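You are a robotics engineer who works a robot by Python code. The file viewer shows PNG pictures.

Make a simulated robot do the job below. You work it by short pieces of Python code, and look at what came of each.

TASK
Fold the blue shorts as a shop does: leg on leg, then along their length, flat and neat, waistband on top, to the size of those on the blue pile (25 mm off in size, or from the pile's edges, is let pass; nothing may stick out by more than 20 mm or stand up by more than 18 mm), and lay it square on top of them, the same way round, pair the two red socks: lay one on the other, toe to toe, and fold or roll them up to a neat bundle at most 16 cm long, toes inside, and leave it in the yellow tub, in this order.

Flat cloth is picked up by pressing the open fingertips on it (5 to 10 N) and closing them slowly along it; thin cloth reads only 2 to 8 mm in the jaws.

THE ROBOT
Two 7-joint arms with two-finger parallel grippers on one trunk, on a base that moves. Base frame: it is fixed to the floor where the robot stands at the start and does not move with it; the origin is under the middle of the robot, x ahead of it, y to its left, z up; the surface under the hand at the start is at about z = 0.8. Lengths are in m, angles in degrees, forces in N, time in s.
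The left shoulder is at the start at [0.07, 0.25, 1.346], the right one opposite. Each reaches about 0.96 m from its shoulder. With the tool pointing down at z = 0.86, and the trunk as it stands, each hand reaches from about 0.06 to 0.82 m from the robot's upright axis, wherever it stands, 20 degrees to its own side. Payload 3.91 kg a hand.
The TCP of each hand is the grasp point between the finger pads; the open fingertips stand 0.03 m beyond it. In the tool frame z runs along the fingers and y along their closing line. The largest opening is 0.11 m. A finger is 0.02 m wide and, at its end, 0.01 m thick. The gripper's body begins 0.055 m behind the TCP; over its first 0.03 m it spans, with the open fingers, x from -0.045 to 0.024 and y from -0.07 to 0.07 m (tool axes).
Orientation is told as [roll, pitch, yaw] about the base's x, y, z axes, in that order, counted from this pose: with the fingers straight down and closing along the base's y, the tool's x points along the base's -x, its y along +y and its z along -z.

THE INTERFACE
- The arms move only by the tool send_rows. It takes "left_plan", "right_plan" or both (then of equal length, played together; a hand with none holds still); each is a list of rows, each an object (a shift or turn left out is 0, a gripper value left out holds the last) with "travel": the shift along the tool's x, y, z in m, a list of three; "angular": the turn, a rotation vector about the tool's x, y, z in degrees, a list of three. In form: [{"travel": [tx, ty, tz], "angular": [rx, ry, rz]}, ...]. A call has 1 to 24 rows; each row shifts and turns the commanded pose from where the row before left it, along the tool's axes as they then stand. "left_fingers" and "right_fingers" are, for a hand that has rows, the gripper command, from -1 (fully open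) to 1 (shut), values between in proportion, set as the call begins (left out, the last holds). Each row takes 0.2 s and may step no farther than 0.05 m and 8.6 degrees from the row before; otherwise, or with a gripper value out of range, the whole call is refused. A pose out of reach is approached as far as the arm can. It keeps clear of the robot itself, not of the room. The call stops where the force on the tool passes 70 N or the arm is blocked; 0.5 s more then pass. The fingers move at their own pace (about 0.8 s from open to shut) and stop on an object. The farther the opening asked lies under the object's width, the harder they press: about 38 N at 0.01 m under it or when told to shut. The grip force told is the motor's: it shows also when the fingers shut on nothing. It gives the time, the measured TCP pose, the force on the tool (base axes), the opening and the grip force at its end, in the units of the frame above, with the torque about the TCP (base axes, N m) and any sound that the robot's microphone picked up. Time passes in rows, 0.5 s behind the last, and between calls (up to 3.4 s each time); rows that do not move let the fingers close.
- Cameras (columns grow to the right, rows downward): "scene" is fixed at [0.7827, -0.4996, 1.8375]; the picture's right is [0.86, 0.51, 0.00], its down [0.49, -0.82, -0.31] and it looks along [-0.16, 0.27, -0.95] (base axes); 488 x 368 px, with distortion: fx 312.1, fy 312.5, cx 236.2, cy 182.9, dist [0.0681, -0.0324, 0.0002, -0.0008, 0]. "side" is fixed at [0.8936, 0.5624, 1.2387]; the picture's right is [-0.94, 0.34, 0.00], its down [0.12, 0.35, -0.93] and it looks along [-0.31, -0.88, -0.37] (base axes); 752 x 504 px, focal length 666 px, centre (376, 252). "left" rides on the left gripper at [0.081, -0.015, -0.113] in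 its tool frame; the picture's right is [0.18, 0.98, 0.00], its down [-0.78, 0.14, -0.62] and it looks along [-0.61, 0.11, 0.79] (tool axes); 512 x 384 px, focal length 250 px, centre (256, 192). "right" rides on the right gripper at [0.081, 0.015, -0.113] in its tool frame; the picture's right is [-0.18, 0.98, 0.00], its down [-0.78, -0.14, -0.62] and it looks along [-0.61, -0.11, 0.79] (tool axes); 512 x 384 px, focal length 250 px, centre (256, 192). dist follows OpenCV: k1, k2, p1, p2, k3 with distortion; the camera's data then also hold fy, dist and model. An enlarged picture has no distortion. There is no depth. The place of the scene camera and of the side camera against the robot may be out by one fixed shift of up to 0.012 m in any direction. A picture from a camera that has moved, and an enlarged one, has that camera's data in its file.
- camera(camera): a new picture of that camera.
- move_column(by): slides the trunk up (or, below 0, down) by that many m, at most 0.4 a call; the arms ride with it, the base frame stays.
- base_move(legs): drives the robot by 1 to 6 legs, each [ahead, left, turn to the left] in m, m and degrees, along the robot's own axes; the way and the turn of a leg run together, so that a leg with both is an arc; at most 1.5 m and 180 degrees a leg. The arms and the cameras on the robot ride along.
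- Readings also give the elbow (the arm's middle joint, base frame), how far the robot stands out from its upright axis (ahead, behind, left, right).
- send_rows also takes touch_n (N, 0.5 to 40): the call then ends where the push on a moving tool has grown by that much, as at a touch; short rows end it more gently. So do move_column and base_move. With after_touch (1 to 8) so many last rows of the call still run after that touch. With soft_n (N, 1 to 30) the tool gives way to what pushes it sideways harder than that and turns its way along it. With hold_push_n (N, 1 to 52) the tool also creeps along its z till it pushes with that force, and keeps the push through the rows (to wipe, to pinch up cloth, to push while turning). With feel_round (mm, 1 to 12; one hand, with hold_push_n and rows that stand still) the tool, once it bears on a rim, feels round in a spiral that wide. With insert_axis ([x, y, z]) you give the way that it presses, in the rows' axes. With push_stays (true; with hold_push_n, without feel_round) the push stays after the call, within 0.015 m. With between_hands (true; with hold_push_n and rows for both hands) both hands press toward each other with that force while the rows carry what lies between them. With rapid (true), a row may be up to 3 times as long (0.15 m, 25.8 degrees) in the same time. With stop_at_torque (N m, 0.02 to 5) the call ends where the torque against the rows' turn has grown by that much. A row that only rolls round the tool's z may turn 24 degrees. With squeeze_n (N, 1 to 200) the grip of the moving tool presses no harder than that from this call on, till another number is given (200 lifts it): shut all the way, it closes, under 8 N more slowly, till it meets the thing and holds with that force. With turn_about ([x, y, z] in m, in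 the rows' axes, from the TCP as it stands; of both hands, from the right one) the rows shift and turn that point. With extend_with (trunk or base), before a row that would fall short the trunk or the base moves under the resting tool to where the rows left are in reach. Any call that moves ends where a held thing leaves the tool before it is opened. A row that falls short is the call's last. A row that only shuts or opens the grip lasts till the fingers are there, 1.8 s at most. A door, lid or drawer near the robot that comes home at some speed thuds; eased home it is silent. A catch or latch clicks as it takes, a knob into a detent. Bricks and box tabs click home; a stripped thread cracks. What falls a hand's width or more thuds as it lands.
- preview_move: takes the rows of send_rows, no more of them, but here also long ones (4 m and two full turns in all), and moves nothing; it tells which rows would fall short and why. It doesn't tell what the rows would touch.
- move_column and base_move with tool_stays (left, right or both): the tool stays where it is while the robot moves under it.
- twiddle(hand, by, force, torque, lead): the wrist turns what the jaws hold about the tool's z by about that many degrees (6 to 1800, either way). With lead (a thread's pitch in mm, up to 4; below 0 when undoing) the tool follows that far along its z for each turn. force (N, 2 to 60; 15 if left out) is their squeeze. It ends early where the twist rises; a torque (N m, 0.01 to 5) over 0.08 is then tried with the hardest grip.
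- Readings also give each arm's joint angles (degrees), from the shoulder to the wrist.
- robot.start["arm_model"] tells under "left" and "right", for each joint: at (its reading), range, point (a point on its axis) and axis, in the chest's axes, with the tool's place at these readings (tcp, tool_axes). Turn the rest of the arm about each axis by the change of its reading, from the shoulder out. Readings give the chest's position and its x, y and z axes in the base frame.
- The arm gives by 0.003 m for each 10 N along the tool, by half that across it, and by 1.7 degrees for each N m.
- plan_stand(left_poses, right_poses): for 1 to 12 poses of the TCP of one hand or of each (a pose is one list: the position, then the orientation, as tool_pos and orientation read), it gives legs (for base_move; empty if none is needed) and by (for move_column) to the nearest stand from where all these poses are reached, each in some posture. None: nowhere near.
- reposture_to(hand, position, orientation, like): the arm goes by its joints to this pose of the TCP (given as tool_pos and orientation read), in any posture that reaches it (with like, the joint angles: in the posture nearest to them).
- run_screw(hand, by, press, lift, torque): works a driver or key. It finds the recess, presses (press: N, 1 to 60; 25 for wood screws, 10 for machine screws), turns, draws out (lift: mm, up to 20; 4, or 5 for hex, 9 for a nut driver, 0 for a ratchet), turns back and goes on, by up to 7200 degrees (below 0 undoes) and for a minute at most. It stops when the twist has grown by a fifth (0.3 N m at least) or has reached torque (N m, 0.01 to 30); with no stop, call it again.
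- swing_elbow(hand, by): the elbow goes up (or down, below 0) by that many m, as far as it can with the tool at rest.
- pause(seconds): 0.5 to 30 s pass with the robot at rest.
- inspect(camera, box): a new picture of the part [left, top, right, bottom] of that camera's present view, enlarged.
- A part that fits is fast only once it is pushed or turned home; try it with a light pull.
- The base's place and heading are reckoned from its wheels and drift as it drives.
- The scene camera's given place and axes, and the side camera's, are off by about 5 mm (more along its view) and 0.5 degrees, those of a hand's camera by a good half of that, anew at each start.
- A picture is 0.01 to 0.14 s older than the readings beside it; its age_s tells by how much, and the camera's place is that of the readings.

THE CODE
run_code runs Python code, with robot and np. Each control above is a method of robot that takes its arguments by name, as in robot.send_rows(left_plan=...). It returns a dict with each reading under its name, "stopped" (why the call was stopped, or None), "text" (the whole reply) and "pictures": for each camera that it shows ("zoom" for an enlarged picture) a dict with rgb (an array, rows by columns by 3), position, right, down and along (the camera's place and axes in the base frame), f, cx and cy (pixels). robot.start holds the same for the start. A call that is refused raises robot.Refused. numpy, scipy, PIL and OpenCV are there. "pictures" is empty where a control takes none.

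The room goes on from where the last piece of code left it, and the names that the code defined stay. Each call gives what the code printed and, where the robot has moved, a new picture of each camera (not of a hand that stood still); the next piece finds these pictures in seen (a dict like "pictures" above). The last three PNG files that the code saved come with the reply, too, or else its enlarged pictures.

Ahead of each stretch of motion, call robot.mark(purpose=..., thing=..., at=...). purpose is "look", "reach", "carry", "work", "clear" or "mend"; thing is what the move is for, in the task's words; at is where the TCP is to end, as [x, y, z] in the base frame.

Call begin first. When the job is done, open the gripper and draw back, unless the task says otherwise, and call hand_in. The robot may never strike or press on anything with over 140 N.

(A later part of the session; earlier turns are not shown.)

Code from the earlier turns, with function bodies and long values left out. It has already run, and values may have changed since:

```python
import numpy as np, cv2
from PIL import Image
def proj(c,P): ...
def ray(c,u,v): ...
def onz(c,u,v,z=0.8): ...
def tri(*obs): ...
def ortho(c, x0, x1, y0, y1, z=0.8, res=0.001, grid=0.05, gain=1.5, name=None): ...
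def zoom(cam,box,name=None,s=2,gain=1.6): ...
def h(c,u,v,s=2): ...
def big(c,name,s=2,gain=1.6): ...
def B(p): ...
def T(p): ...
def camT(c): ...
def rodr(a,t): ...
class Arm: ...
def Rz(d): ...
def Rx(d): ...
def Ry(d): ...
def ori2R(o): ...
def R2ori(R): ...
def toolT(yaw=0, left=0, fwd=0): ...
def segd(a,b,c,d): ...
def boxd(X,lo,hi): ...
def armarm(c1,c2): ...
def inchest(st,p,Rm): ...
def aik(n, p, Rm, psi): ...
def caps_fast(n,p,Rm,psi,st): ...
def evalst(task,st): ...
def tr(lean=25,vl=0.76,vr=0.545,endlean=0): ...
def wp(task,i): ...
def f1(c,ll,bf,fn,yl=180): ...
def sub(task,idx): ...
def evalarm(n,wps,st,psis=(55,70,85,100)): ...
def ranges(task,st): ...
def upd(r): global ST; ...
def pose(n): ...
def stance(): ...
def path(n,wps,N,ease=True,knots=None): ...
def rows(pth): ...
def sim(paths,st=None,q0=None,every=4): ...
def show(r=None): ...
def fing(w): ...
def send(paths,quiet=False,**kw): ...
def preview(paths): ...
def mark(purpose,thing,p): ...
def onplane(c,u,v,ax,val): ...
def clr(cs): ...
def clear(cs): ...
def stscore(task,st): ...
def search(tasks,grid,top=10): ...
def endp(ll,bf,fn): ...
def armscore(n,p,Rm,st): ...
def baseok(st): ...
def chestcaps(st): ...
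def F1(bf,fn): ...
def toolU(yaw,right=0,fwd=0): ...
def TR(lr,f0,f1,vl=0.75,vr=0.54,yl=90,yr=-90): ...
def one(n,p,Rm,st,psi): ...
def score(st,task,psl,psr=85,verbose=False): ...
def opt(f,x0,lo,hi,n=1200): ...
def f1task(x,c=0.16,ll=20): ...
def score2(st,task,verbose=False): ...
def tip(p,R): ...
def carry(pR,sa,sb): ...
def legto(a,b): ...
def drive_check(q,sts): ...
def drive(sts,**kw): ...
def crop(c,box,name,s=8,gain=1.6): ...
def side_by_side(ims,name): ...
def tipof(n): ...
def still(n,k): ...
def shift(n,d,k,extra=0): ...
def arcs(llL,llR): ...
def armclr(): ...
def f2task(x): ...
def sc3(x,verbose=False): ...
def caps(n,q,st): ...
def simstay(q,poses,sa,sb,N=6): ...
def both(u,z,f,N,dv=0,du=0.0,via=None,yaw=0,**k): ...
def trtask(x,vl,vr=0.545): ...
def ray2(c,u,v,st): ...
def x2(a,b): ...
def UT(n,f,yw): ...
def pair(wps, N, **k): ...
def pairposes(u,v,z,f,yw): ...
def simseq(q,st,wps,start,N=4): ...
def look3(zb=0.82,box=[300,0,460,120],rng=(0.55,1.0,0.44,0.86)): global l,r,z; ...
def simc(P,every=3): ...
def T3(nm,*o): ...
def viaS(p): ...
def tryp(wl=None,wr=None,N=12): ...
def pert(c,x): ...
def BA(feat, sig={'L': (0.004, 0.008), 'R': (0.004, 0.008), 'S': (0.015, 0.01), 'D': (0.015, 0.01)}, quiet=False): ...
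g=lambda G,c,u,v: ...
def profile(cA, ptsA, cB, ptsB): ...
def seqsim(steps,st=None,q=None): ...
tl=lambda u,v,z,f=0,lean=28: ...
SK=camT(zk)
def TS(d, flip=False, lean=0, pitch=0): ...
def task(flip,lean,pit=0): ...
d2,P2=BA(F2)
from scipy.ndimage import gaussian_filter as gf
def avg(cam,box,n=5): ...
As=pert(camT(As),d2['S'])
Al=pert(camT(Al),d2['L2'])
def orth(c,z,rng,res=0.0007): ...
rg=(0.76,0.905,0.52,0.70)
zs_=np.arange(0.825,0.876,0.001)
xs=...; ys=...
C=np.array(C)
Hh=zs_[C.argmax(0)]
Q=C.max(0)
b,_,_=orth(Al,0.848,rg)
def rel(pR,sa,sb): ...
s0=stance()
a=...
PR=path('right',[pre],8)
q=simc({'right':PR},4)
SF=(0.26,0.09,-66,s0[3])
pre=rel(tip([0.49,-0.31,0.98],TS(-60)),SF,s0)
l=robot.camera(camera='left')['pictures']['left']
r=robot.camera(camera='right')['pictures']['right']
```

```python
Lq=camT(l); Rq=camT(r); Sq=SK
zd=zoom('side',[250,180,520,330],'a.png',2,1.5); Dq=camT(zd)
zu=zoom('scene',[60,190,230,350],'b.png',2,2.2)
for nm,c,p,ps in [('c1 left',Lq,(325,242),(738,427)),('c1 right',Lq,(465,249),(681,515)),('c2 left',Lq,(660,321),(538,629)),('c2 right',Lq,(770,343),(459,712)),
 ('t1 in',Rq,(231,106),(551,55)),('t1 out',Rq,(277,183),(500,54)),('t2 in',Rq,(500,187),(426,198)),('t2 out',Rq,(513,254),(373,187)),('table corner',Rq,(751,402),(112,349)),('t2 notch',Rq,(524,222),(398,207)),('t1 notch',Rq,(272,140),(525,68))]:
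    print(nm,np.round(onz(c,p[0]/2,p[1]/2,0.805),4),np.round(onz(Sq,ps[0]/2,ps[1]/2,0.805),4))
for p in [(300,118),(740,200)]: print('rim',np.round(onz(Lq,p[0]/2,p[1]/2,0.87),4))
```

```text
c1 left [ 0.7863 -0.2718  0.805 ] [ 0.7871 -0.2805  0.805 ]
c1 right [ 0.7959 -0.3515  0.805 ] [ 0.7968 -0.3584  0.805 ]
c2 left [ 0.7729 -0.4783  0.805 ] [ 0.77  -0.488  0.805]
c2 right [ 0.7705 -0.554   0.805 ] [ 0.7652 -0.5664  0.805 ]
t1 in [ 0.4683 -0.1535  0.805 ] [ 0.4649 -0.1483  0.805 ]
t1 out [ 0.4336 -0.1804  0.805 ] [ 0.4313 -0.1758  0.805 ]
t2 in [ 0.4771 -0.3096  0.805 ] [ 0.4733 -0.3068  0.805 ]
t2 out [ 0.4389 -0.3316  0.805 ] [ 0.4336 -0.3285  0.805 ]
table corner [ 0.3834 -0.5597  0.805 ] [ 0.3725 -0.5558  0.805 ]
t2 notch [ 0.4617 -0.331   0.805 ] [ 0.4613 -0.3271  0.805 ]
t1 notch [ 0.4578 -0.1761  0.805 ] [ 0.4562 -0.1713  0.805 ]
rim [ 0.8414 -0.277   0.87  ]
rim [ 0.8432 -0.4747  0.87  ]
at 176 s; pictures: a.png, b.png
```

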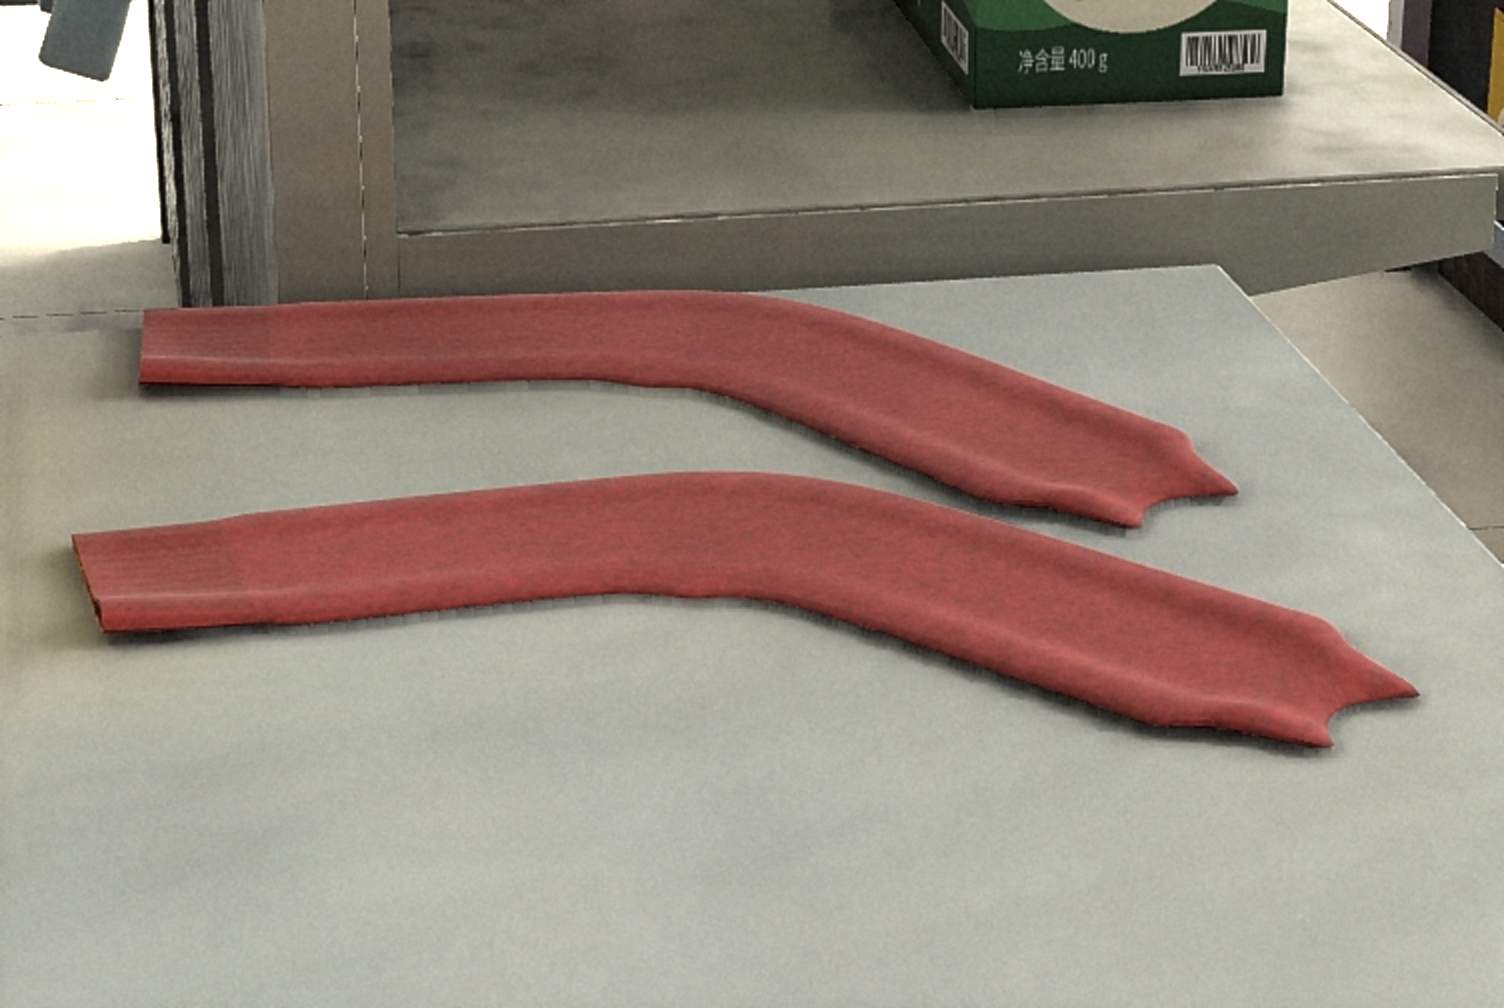

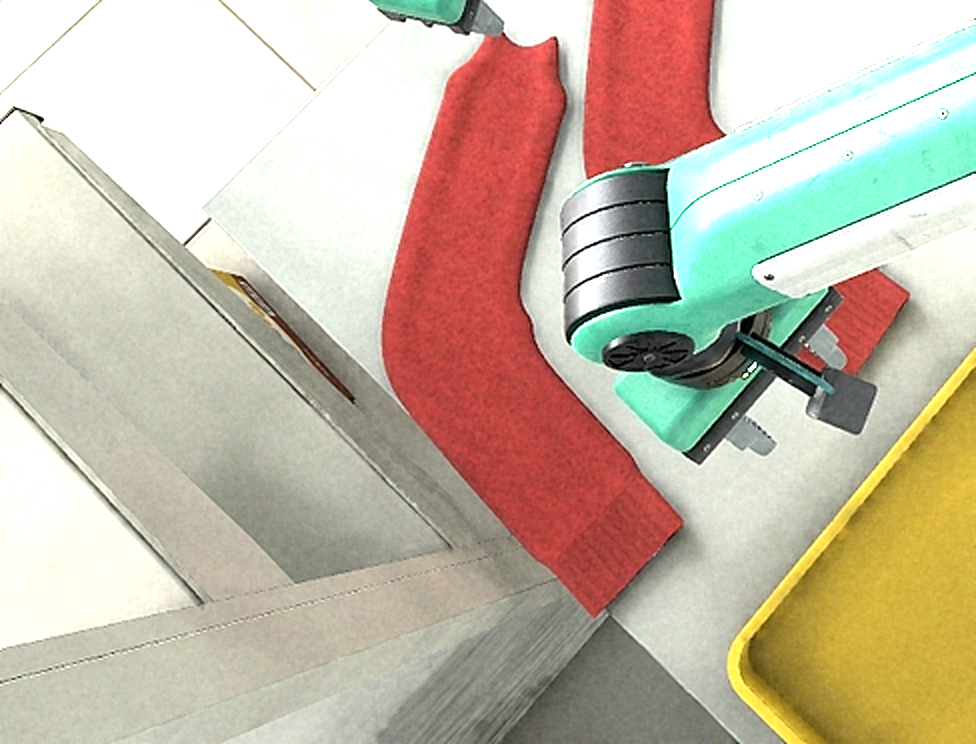

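```python
U=camT(zu)
def vline(obs):
    A=[];b=[]
    for c,pts in obs:
        for p in pts:
            d=ray(c,p[0]/2,p[1]/2)[:2]; n=np.array([-d[1],d[0]])/np.linalg.norm(d); A.append(n); b.append(n@np.array(c['position'])[:2])
    return np.linalg.lstsq(np.array(A),np.array(b),rcond=None)[0]
print('upright corner',vline([(U,[(555,578),(370,744)]),(Dq,[(268,20),(272,290)])]))
print('upright back',vline([(U,[(605,617),(500,744)]),(Dq,[(155,20),(180,290)])]))
print('upright left',vline([(U,[(440,555),(0,660)]),(Dq,[(390,20),(397,230)])]))
print('board corner',tri(h(U,45,120),h(Dq,1497,175)))
print('board at upright',tri(h(U,450,545),h(Dq,398,235)))
print('table corner',tri(h(U,203,210),h(Dq,1218,265)))
ZT=0.80
cuff2=np.array([0.7717,-0.516]); cuff1=np.array([0.791,-0.3117])
LP=tip([0.750,-0.510,0.822],TS(-2,True,30)); RP=tip([0.470,-0.346,0.822],TS(-60.5))
P={'left':path('left',[tip([0.755,-0.47,0.90],TS(20,True,27)),LP],18),'right':path('right',[RP],18)}
simc(P,3); preview(P)
```

```text
upright corner [ 0.7208 -0.6168]
upright back [ 0.7572 -0.6317]
upright left [ 0.6726 -0.5963]
board corner (array([ 0.253 , -0.583 ,  0.8257]), [0.0001234950080572469, 0.00012349500805725096])
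board at upright (array([ 0.6699, -0.5927,  0.8222]), [0.002674596262389613, 0.0026745962623898243])
table corner (array([ 0.3724, -0.5569,  0.804 ]), [0.0020299794438392196, 0.0020299794438390323])
 0 | l e0.000 el[ 0.86 -0.08  1.33] 0.133 wall q[  86   37 -115   90 -111   74  127] | r e0.000 el[ 0.15 -0.44  1.22] 0.092 Rshelf q[  69   13  -92  102 -111   88   -7] aa 0.096
 3 | l e0.000 el[ 0.86 -0.08  1.33] 0.129 Rshelf q[  86   37 -116   91 -115   70  119] | r e0.000 el[ 0.14 -0.44  1.21] 0.097 Rshelf q[  68   14  -93  101 -112   86   -8] aa 0.090
 6 | l e0.000 el[ 0.86 -0.09  1.33] 0.124 Rshelf q[  86   36 -118   92 -120   63  107] | r e0.000 el[ 0.14 -0.43  1.2 ] 0.103 Rshelf q[  66   14  -95   98 -114   83   -9] aa 0.091
 9 | l e0.000 el[ 0.85 -0.09  1.33] 0.119 Rshelf q[  86   35 -120   90 -123   55   94] | r e0.000 el[ 0.13 -0.43  1.19] 0.109 Rshelf q[  64   15  -96   96 -116   81  -11] aa 0.100
12 | l e0.000 el[ 0.85 -0.1   1.32] 0.095 Rshelf q[  85   34 -122   85 -124   44   78] | r e0.000 el[ 0.13 -0.42  1.18] 0.116 Rshelf q[  62   15  -97   93 -118   78  -13] aa 0.116
15 | l e0.000 el[ 0.83 -0.11  1.3 ] 0.067 Rshelf q[  82   30 -125   77 -120   30   58] | r e0.000 el[ 0.13 -0.42  1.17] 0.122 Rshelf q[  60   15  -98   90 -120   75  -14] aa 0.135
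18 | l e0.000 el[ 0.81 -0.14  1.27] 0.046 Rshelf q[  77   25 -128   64 -103   18   33] | r e0.000 el[ 0.12 -0.41  1.16] 0.126 Rshelf q[  59   15  -99   88 -120   73  -16] aa 0.150
left_plan max step 0.026 m 5.7 deg
right_plan max step 0.010 m 0.0 deg
every row is in reach
at 176 s; pictures: scene, side
```

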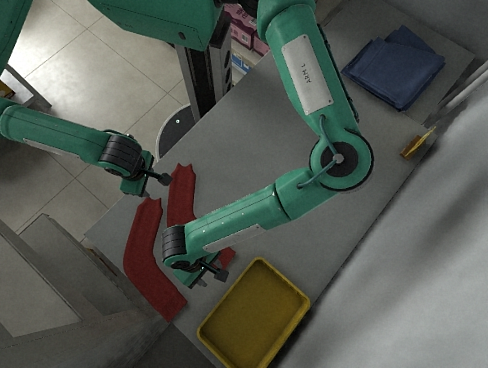

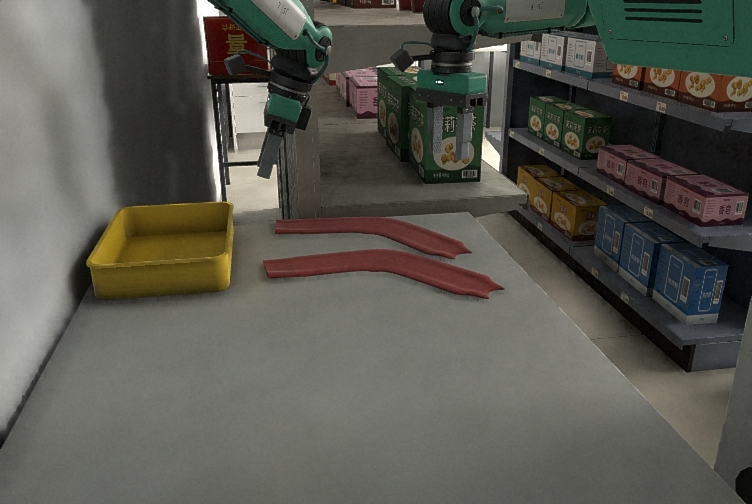

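```python
mark('reach','red socks',[0.7535,-0.50,0.85])
LP=tip([0.7535,-0.511,0.824],TS(-2,True,25)); RP=tip([0.4703,-0.346,0.822],TS(-60.5))
P={'left':path('left',[tip([0.757,-0.475,0.885],TS(14,True,24)),LP],17),'right':path('right',[RP],17)}
send(P,left_fingers=fing(0.045),right_fingers=fing(0.045),squeeze_n=200); armclr()
print(tipof('left'),tipof('right'))
def hands(g=1.5):
    global l,r
    l=robot.camera(camera='left')['pictures']['left']; r=robot.camera(camera='right')['pictures']['right']
    big(l,'a.png',2,g); big(r,'b.png',2,g)
hands(); zd=zoom('side',[250,150,520,330],'c.png',2,1.5)
```

```text
t 180.2 stance [  0.263   0.086 -66.1     1.361]
left [ 0.7534 -0.4986  0.8513] ori [ 0.2 25.3 88.2] F [-0.1, 0.5, 0.1] w 0.0447 g 0.1 elbow [ 0.805 -0.128  1.257] [75.1, 26.0, -120.4, 62.2, -96.8, 26.7, 21.7]
right [ 0.4704 -0.3449  0.8518] ori [   0.1   -0.1 -150.5] F [0.0, -0.3, 0.2] w 0.0447 g 0.1 elbow [ 0.122 -0.413  1.157] [59.1, 14.5, -99.2, 88.3, -121.0, 73.9, -14.7]
left (np.float64(0.032442201206763915), 'Rshelf')
right (np.float64(0.12576116701066742), 'Rshelf')
[ 0.7529 -0.5115  0.8242] [ 0.4703 -0.3449  0.8218]
at 180 s; pictures: scene, right, left, side, a.png, b.png, c.png
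```

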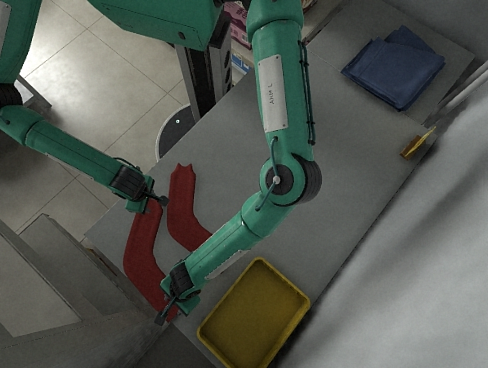

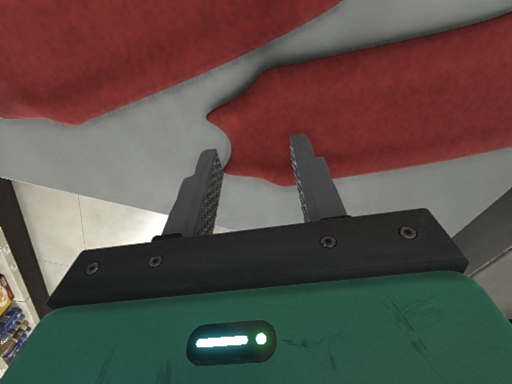

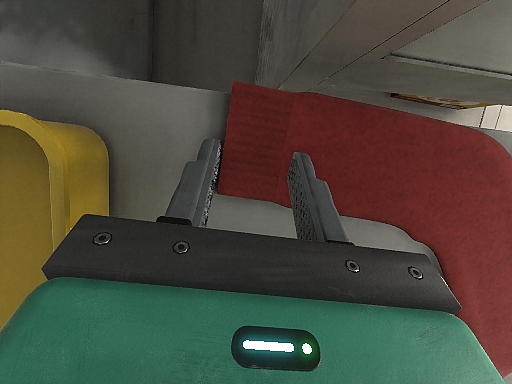

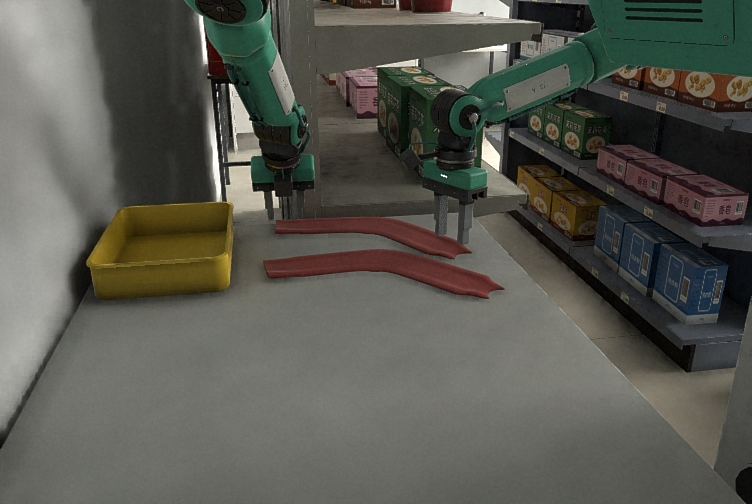

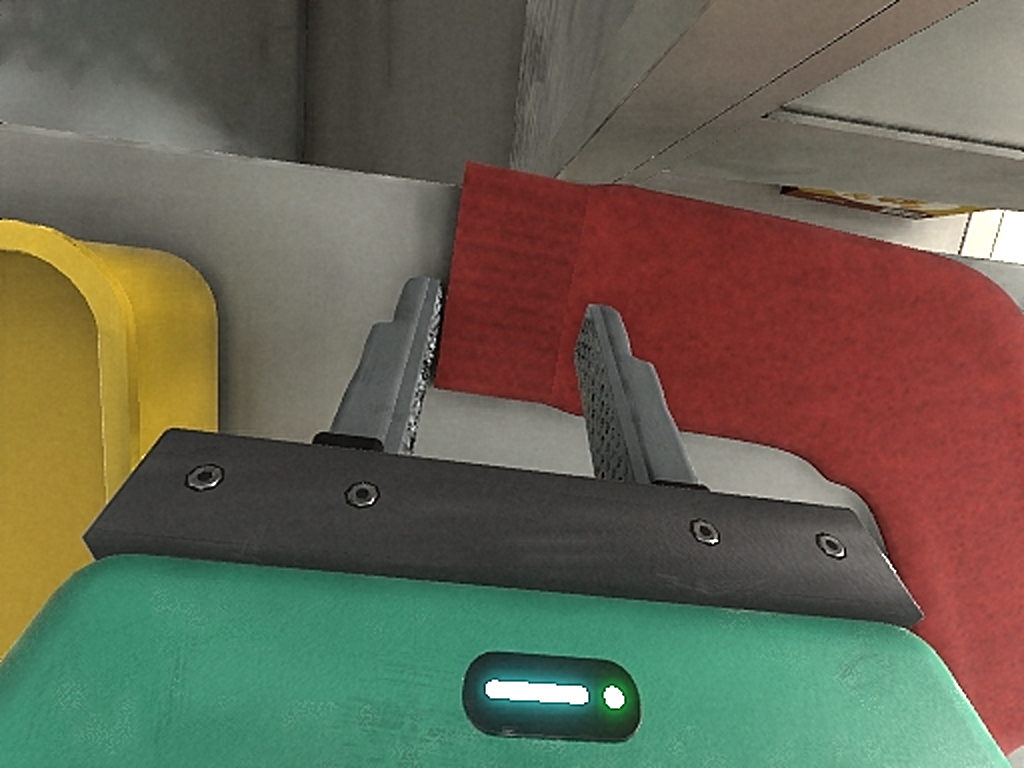

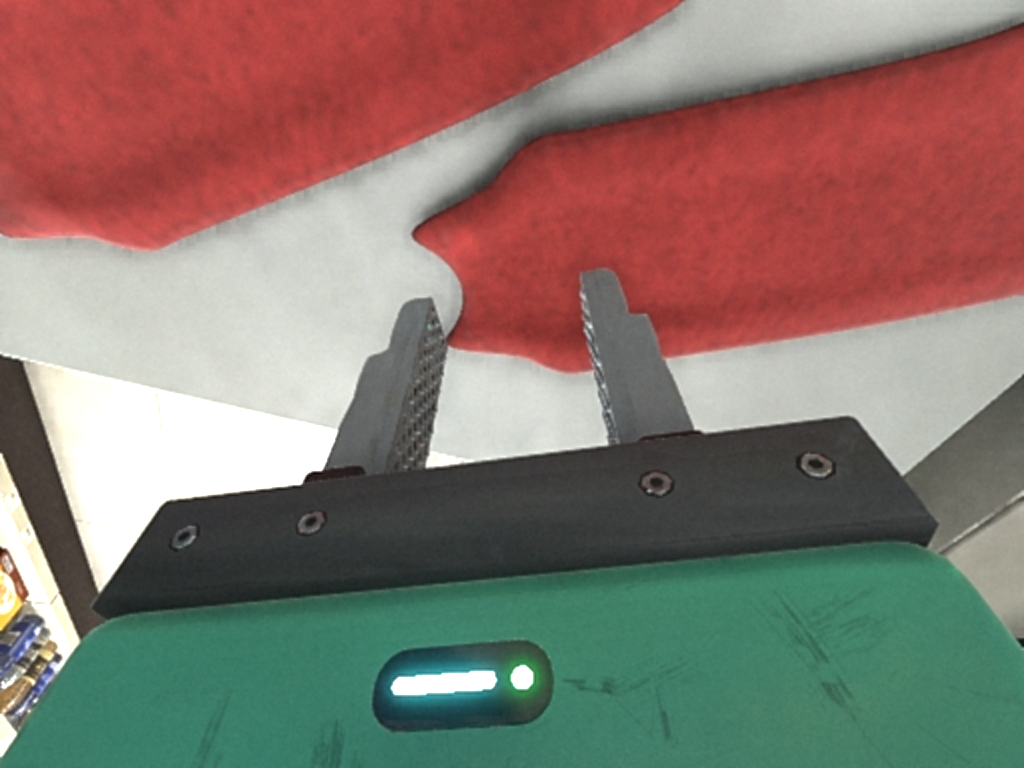

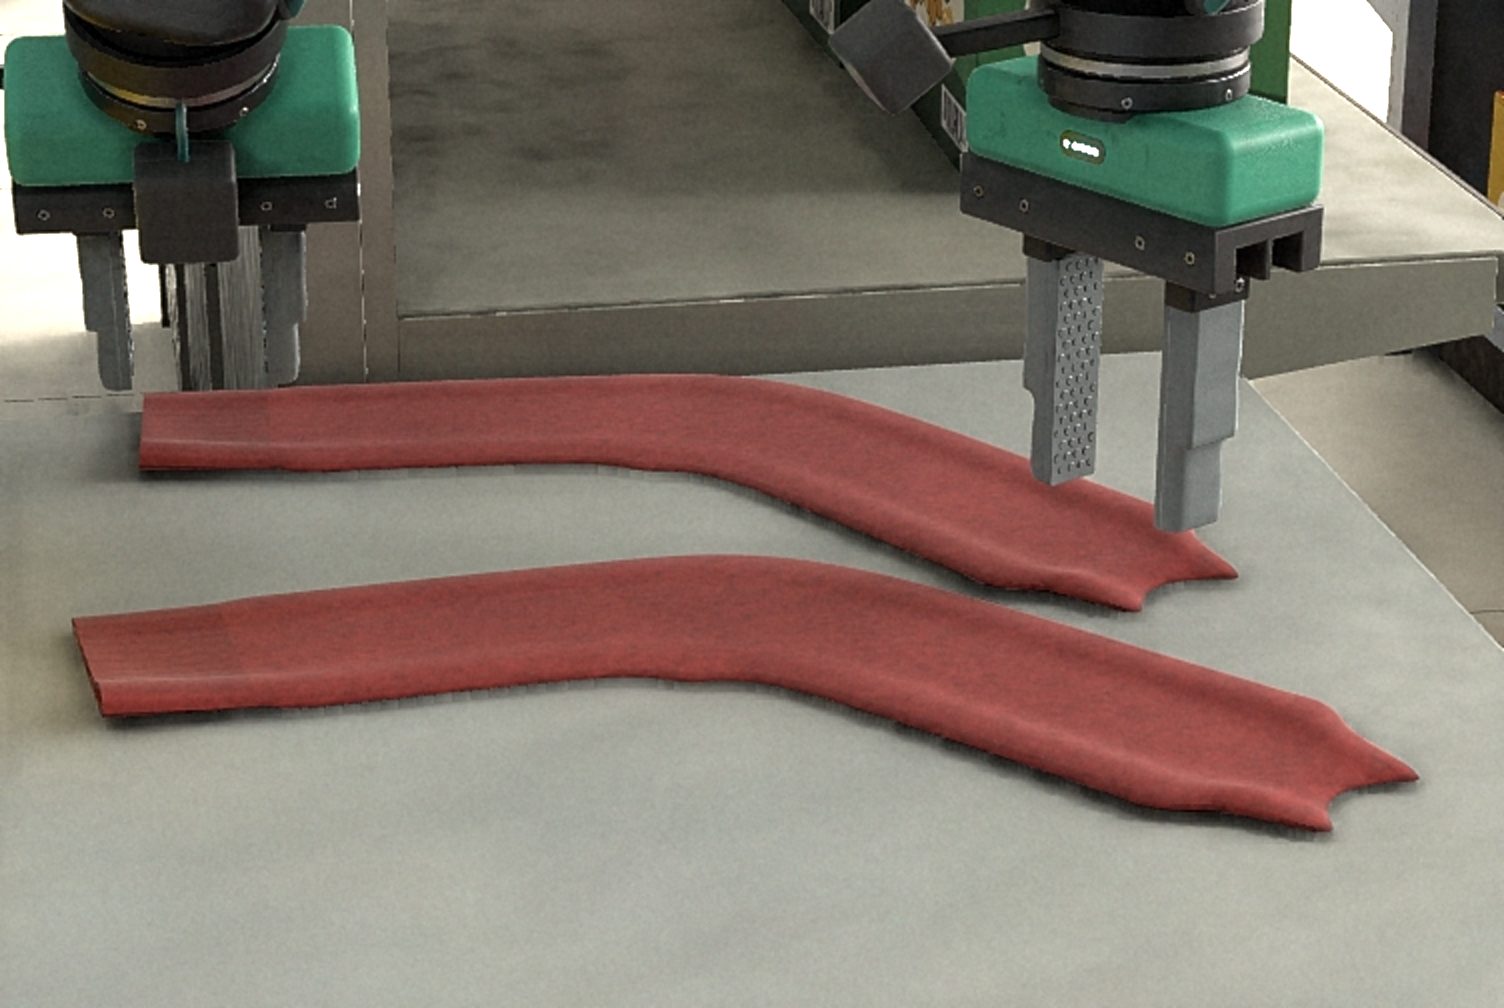

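```python
Lq=camT(l); Rq=camT(r)
for p in [(467,161),(436,386)]: print('cuff',np.round(onz(Lq,p[0]/2,p[1]/2,0.805),4))
for p in [(413,234),(463,300),(448,345)]: print('toe',np.round(onz(Rq,p[0]/2,p[1]/2,0.803),4))
def uv(d): return np.array([np.cos(np.radians(d)),np.sin(np.radians(d)),0])
nt=onz(Rq,463/2,300/2,0.803); e=nt-tipof('right'); print('notch along/across',e@uv(-60.5),e@uv(29.5))
hm=(onz(Rq,413/2,234/2,0.803)+onz(Rq,448/2,345/2,0.803))/2; e=hm-tipof('right'); print('horn mid',e@uv(-60.5),e@uv(29.5))
```

```text
cuff [ 0.7716 -0.5587  0.805 ]
cuff [ 0.7746 -0.4799  0.805 ]
toe [ 0.4776 -0.3084  0.803 ]
toe [ 0.4594 -0.3306  0.803 ]
toe [ 0.4388 -0.3304  0.803 ]
notch along/across -0.017854733493450358 -0.0024455875520502197
horn mid -0.028193386698617245 0.0020029574588393997
at 180 s; pictures: none, as the robot has not moved
```

```python
mark('reach','red socks',[0.745,-0.505,0.833])
r=send({'left':shift('left',[0.002,-0.003,-0.010],3,5),'right':shift('right',[0,0,-0.011],3,5)},hold_push_n=7)
print(tipof('left'),tipof('right'))
r=send({'left':shift('left',-0.019*uv(-2),13,3),'right':shift('right',0.019*uv(-60.5),13,3)},hold_push_n=6,left_fingers=1,right_fingers=1,squeeze_n=7.5)
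print(tipof('left'),tipof('right'))
hands(); zd=zoom('side',[250,150,520,330],'c.png',2,1.5)
```

```text
t 182.3 stance [  0.263   0.088 -66.1     1.361]
left [ 0.7542 -0.5077  0.8284] ori [ 0.2 25.1 88.1] F [0.5, 1.2, 5.4] w 0.0447 g 0.0 elbow [ 0.789 -0.136  1.233] [71.4, 23.1, -118.1, 55.1, -92.3, 26.5, 14.9]
right [ 0.4704 -0.3453  0.8292] ori [   0.4   -0.1 -150.5] F [-0.3, 0.6, 6.9] w 0.0447 g 0.0 elbow [ 0.126 -0.407  1.147] [57.5, 13.6, -100.0, 85.2, -122.2, 71.6, -15.7]
[ 0.7537 -0.5204  0.8012] [ 0.4705 -0.3455  0.7992]
t 185.7 stance [  0.263   0.087 -66.1     1.361]
left [ 0.7361 -0.5083  0.8282] ori [ 0.2 25.4 88.2] F [1.7, -0.1, 6.0] w 0.0035 g 16.5 elbow [ 0.785 -0.14   1.236] [72.1, 22.3, -119.6, 57.3, -96.2, 25.9, 20.9]
right [ 0.4802 -0.3615  0.8295] ori [  -0.1   -0.1 -150.6] F [-0.7, 1.2, 7.5] w 0.004 g 8.8 elbow [ 0.134 -0.406  1.15 ] [58.1, 12.5, -99.1, 81.6, -120.2, 71.3, -18.7]
[ 0.7356 -0.5212  0.8011] [ 0.4802 -0.3615  0.7995]
at 186 s; pictures: scene, right, left, side, a.png, b.png, c.png
```

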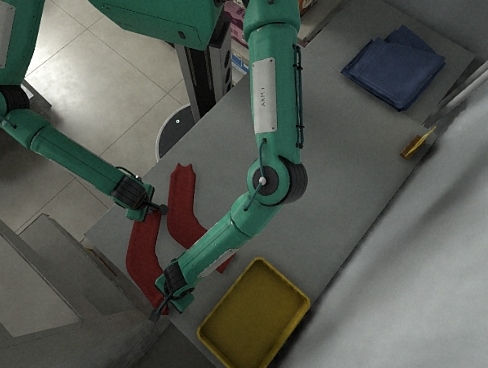

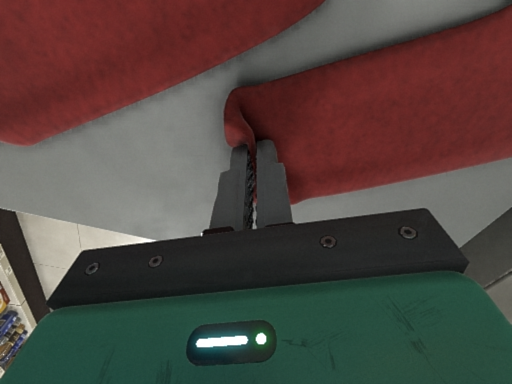

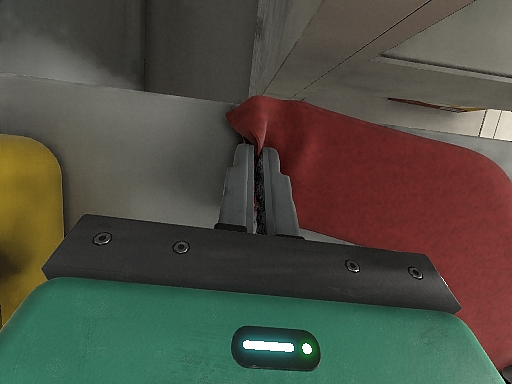

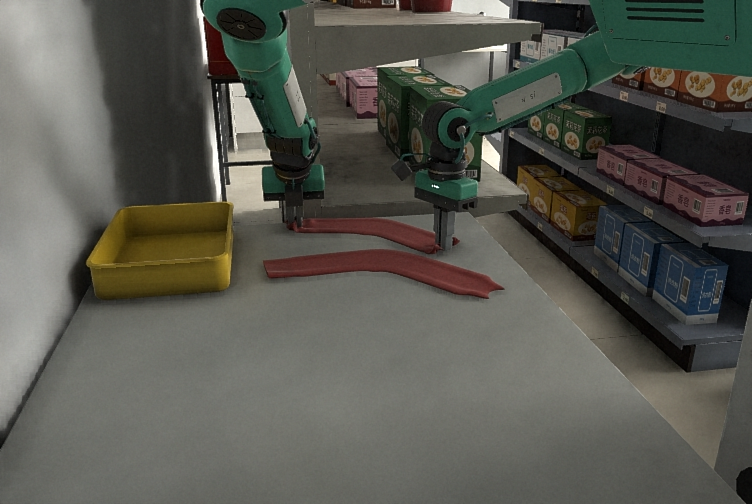

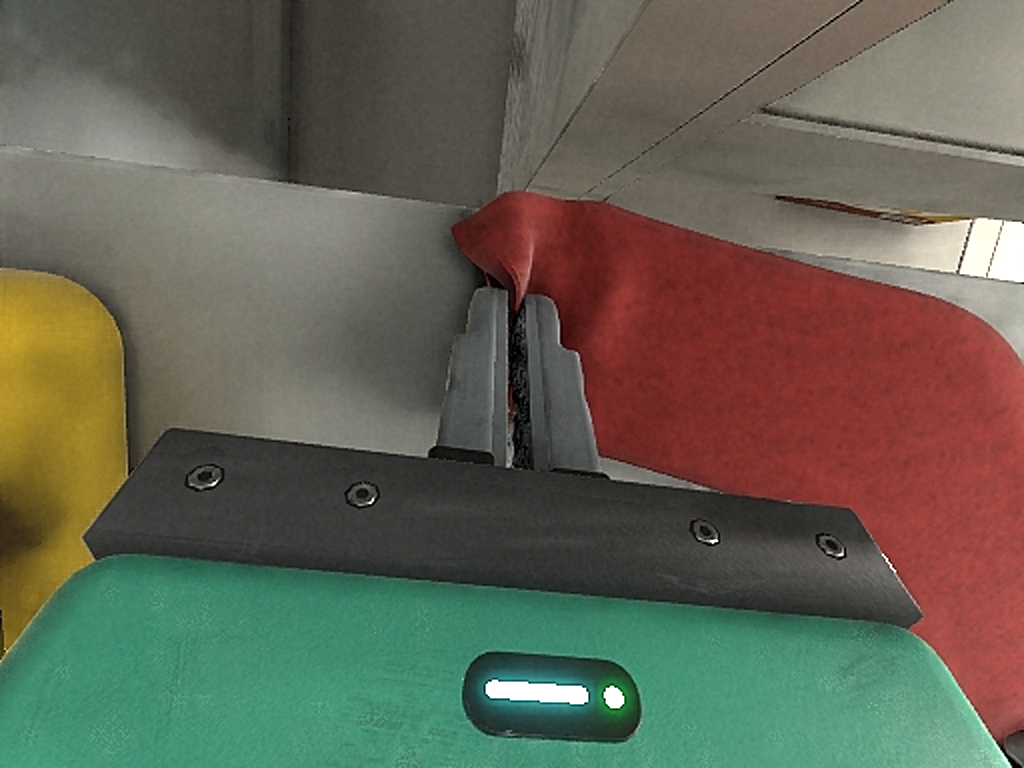

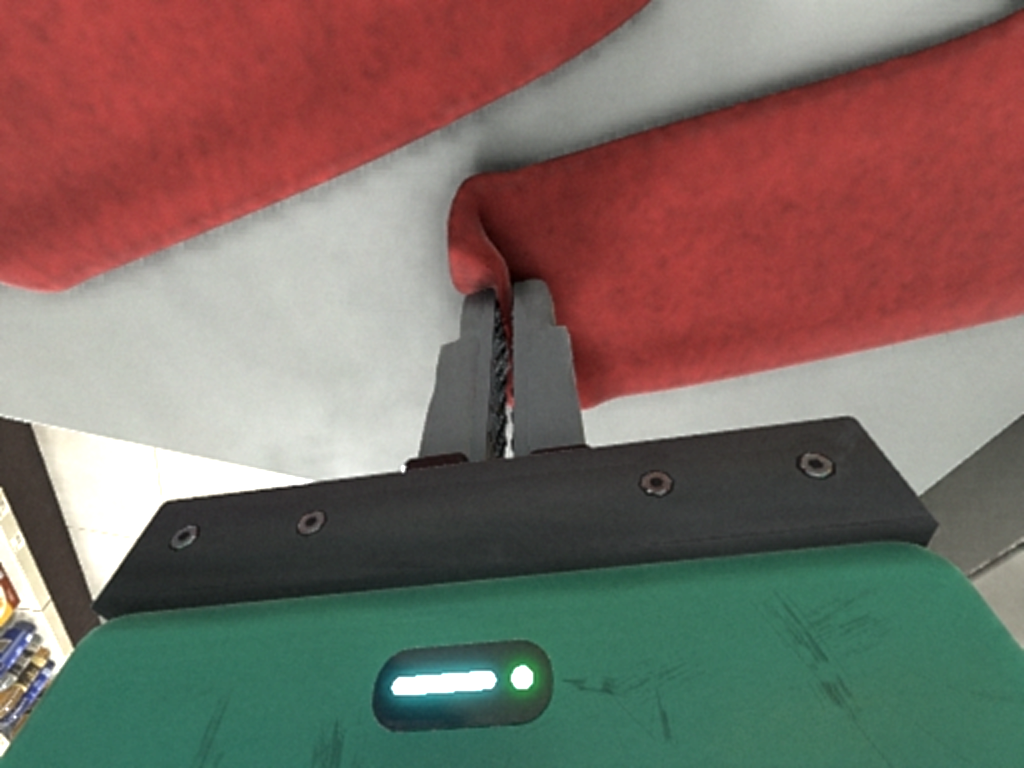

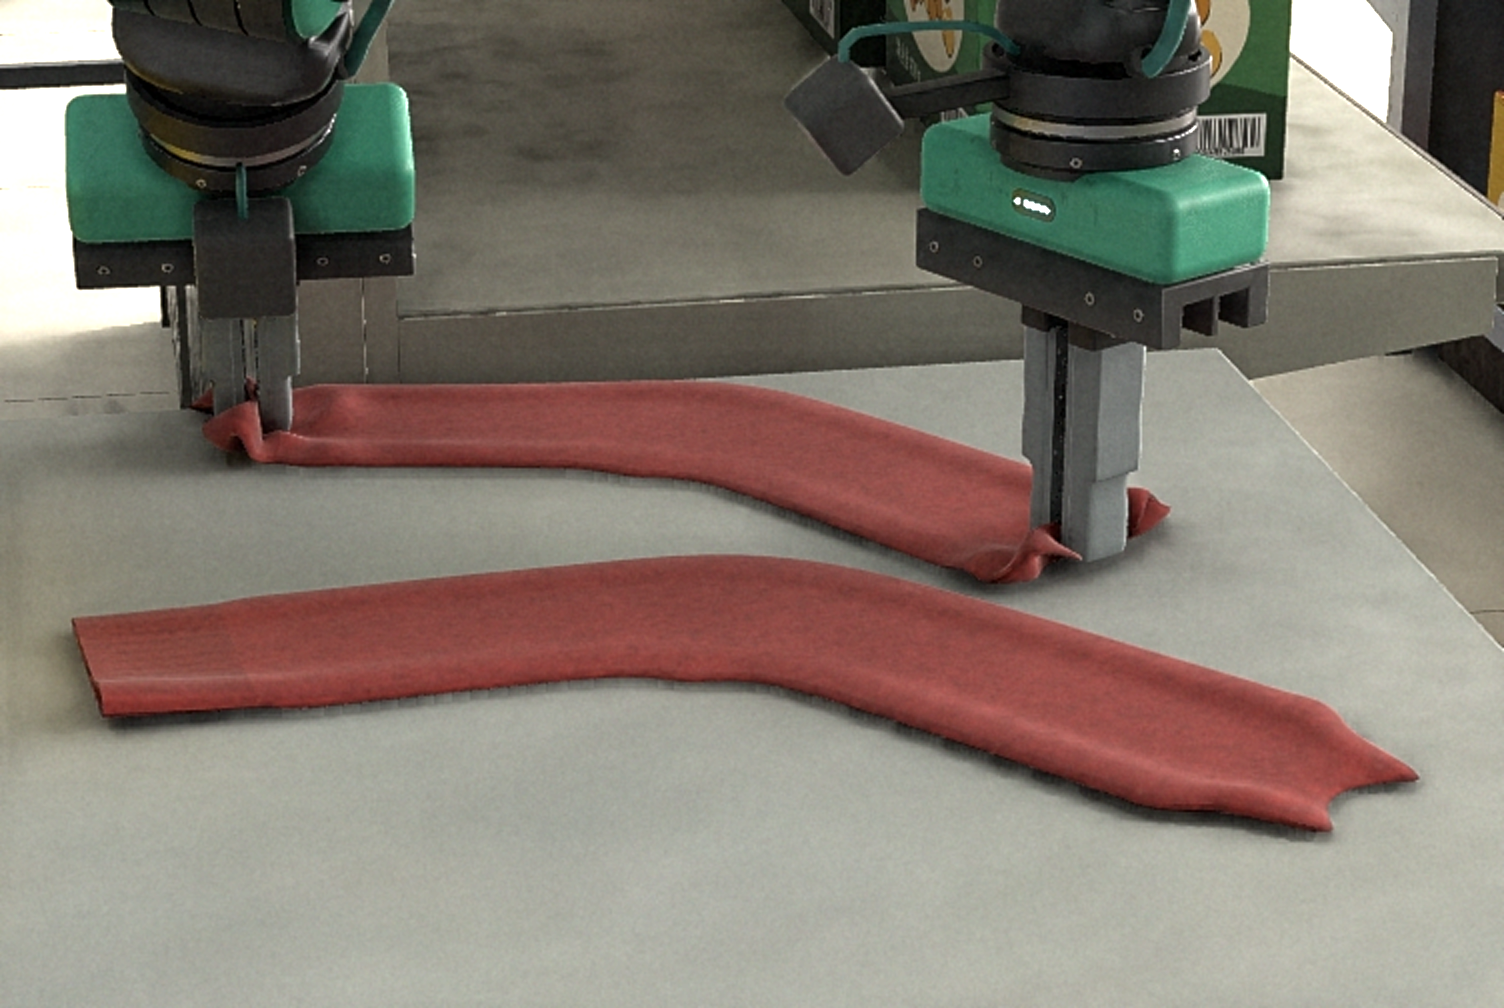

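```python
nn=np.array([0.394,0.919,0]); TL=np.array([0.7556,-0.3227,0]); TR=np.array([0.4793,-0.2041,0]); Z=np.array([0,0,1.])
L0_,R0_=tipof('left')*[1,1,0],tipof('right')*[1,1,0]
mL,mR=TL-0.095*nn,TR-0.095*nn
mark('carry','red socks',list(mR+0.96*Z))
P={'left':path('left',[tip(L0_+0.2*(mL-L0_)+0.85*Z,TS(0,True,25)),tip(mL+0.93*Z,TS(6.7,True,20))],12),
   'right':path('right',[tip(R0_+0.2*(mR-R0_)+0.85*Z,TS(-58.5)),tip(mR+0.93*Z,TS(-51.8))],12)}
simc(P,4)
send(P,left_fingers=1,right_fingers=1,squeeze_n=14)
print(tipof('left'),tipof('right'))
hands(); zd=zoom('side',[250,100,550,330],'c.png',2,1.5)
```

```text
0 | l e0.000 el[ 0.78 -0.14  1.23] 0.022 Rshelf q[  71   22 -119   56  -95   26   20] | r e0.000 el[ 0.14 -0.4   1.15] 0.128 Rshelf q[  58   12  -99   81 -120   71  -19] aa 0.134
 4 | l e0.000 el[ 0.81 -0.13  1.28] 0.042 Rshelf q[  78   27 -123   69 -104   29   34] | r e0.000 el[ 0.13 -0.42  1.17] 0.122 Rshelf q[  61   15  -98   89 -119   75  -17] aa 0.132
 8 | l e0.000 el[ 0.84 -0.1   1.32] 0.079 Rshelf q[  85   33 -124   84 -110   36   46] | r e0.000 el[ 0.11 -0.43  1.19] 0.118 Rshelf q[  64   17  -98   99 -117   80  -15] aa 0.133
12 | l e0.000 el[ 0.86 -0.07  1.35] 0.120 Rshelf q[  89   38 -125   95 -114   42   54] | r e0.000 el[ 0.11 -0.44  1.2 ] 0.118 Rshelf q[  66   19  -97  108 -117   83  -12] aa 0.137
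t 188.6 stance [  0.264   0.087 -66.1     1.361]
left [ 0.7164 -0.3997  0.9557] ori [-0.2 19.7 96.6] F [-0.3, 0.4, -0.1] w 0.0035 g 17.2 elbow [ 0.864 -0.07   1.346] [89.3, 38.6, -123.8, 95.9, -114.4, 42.8, 54.5]
right [ 0.4412 -0.2925  0.9573] ori [  -0.3    0.  -141.8] F [0.1, -0.3, 0.1] w 0.0037 g 14.7 elbow [ 0.103 -0.439  1.2  ] [65.7, 18.6, -97.5, 108.3, -116.8, 83.5, -11.4]
[ 0.7177 -0.4097  0.9275] [ 0.4411 -0.2923  0.9273]
at 189 s; pictures: scene, right, left, side, a.png, b.png, c.png
```

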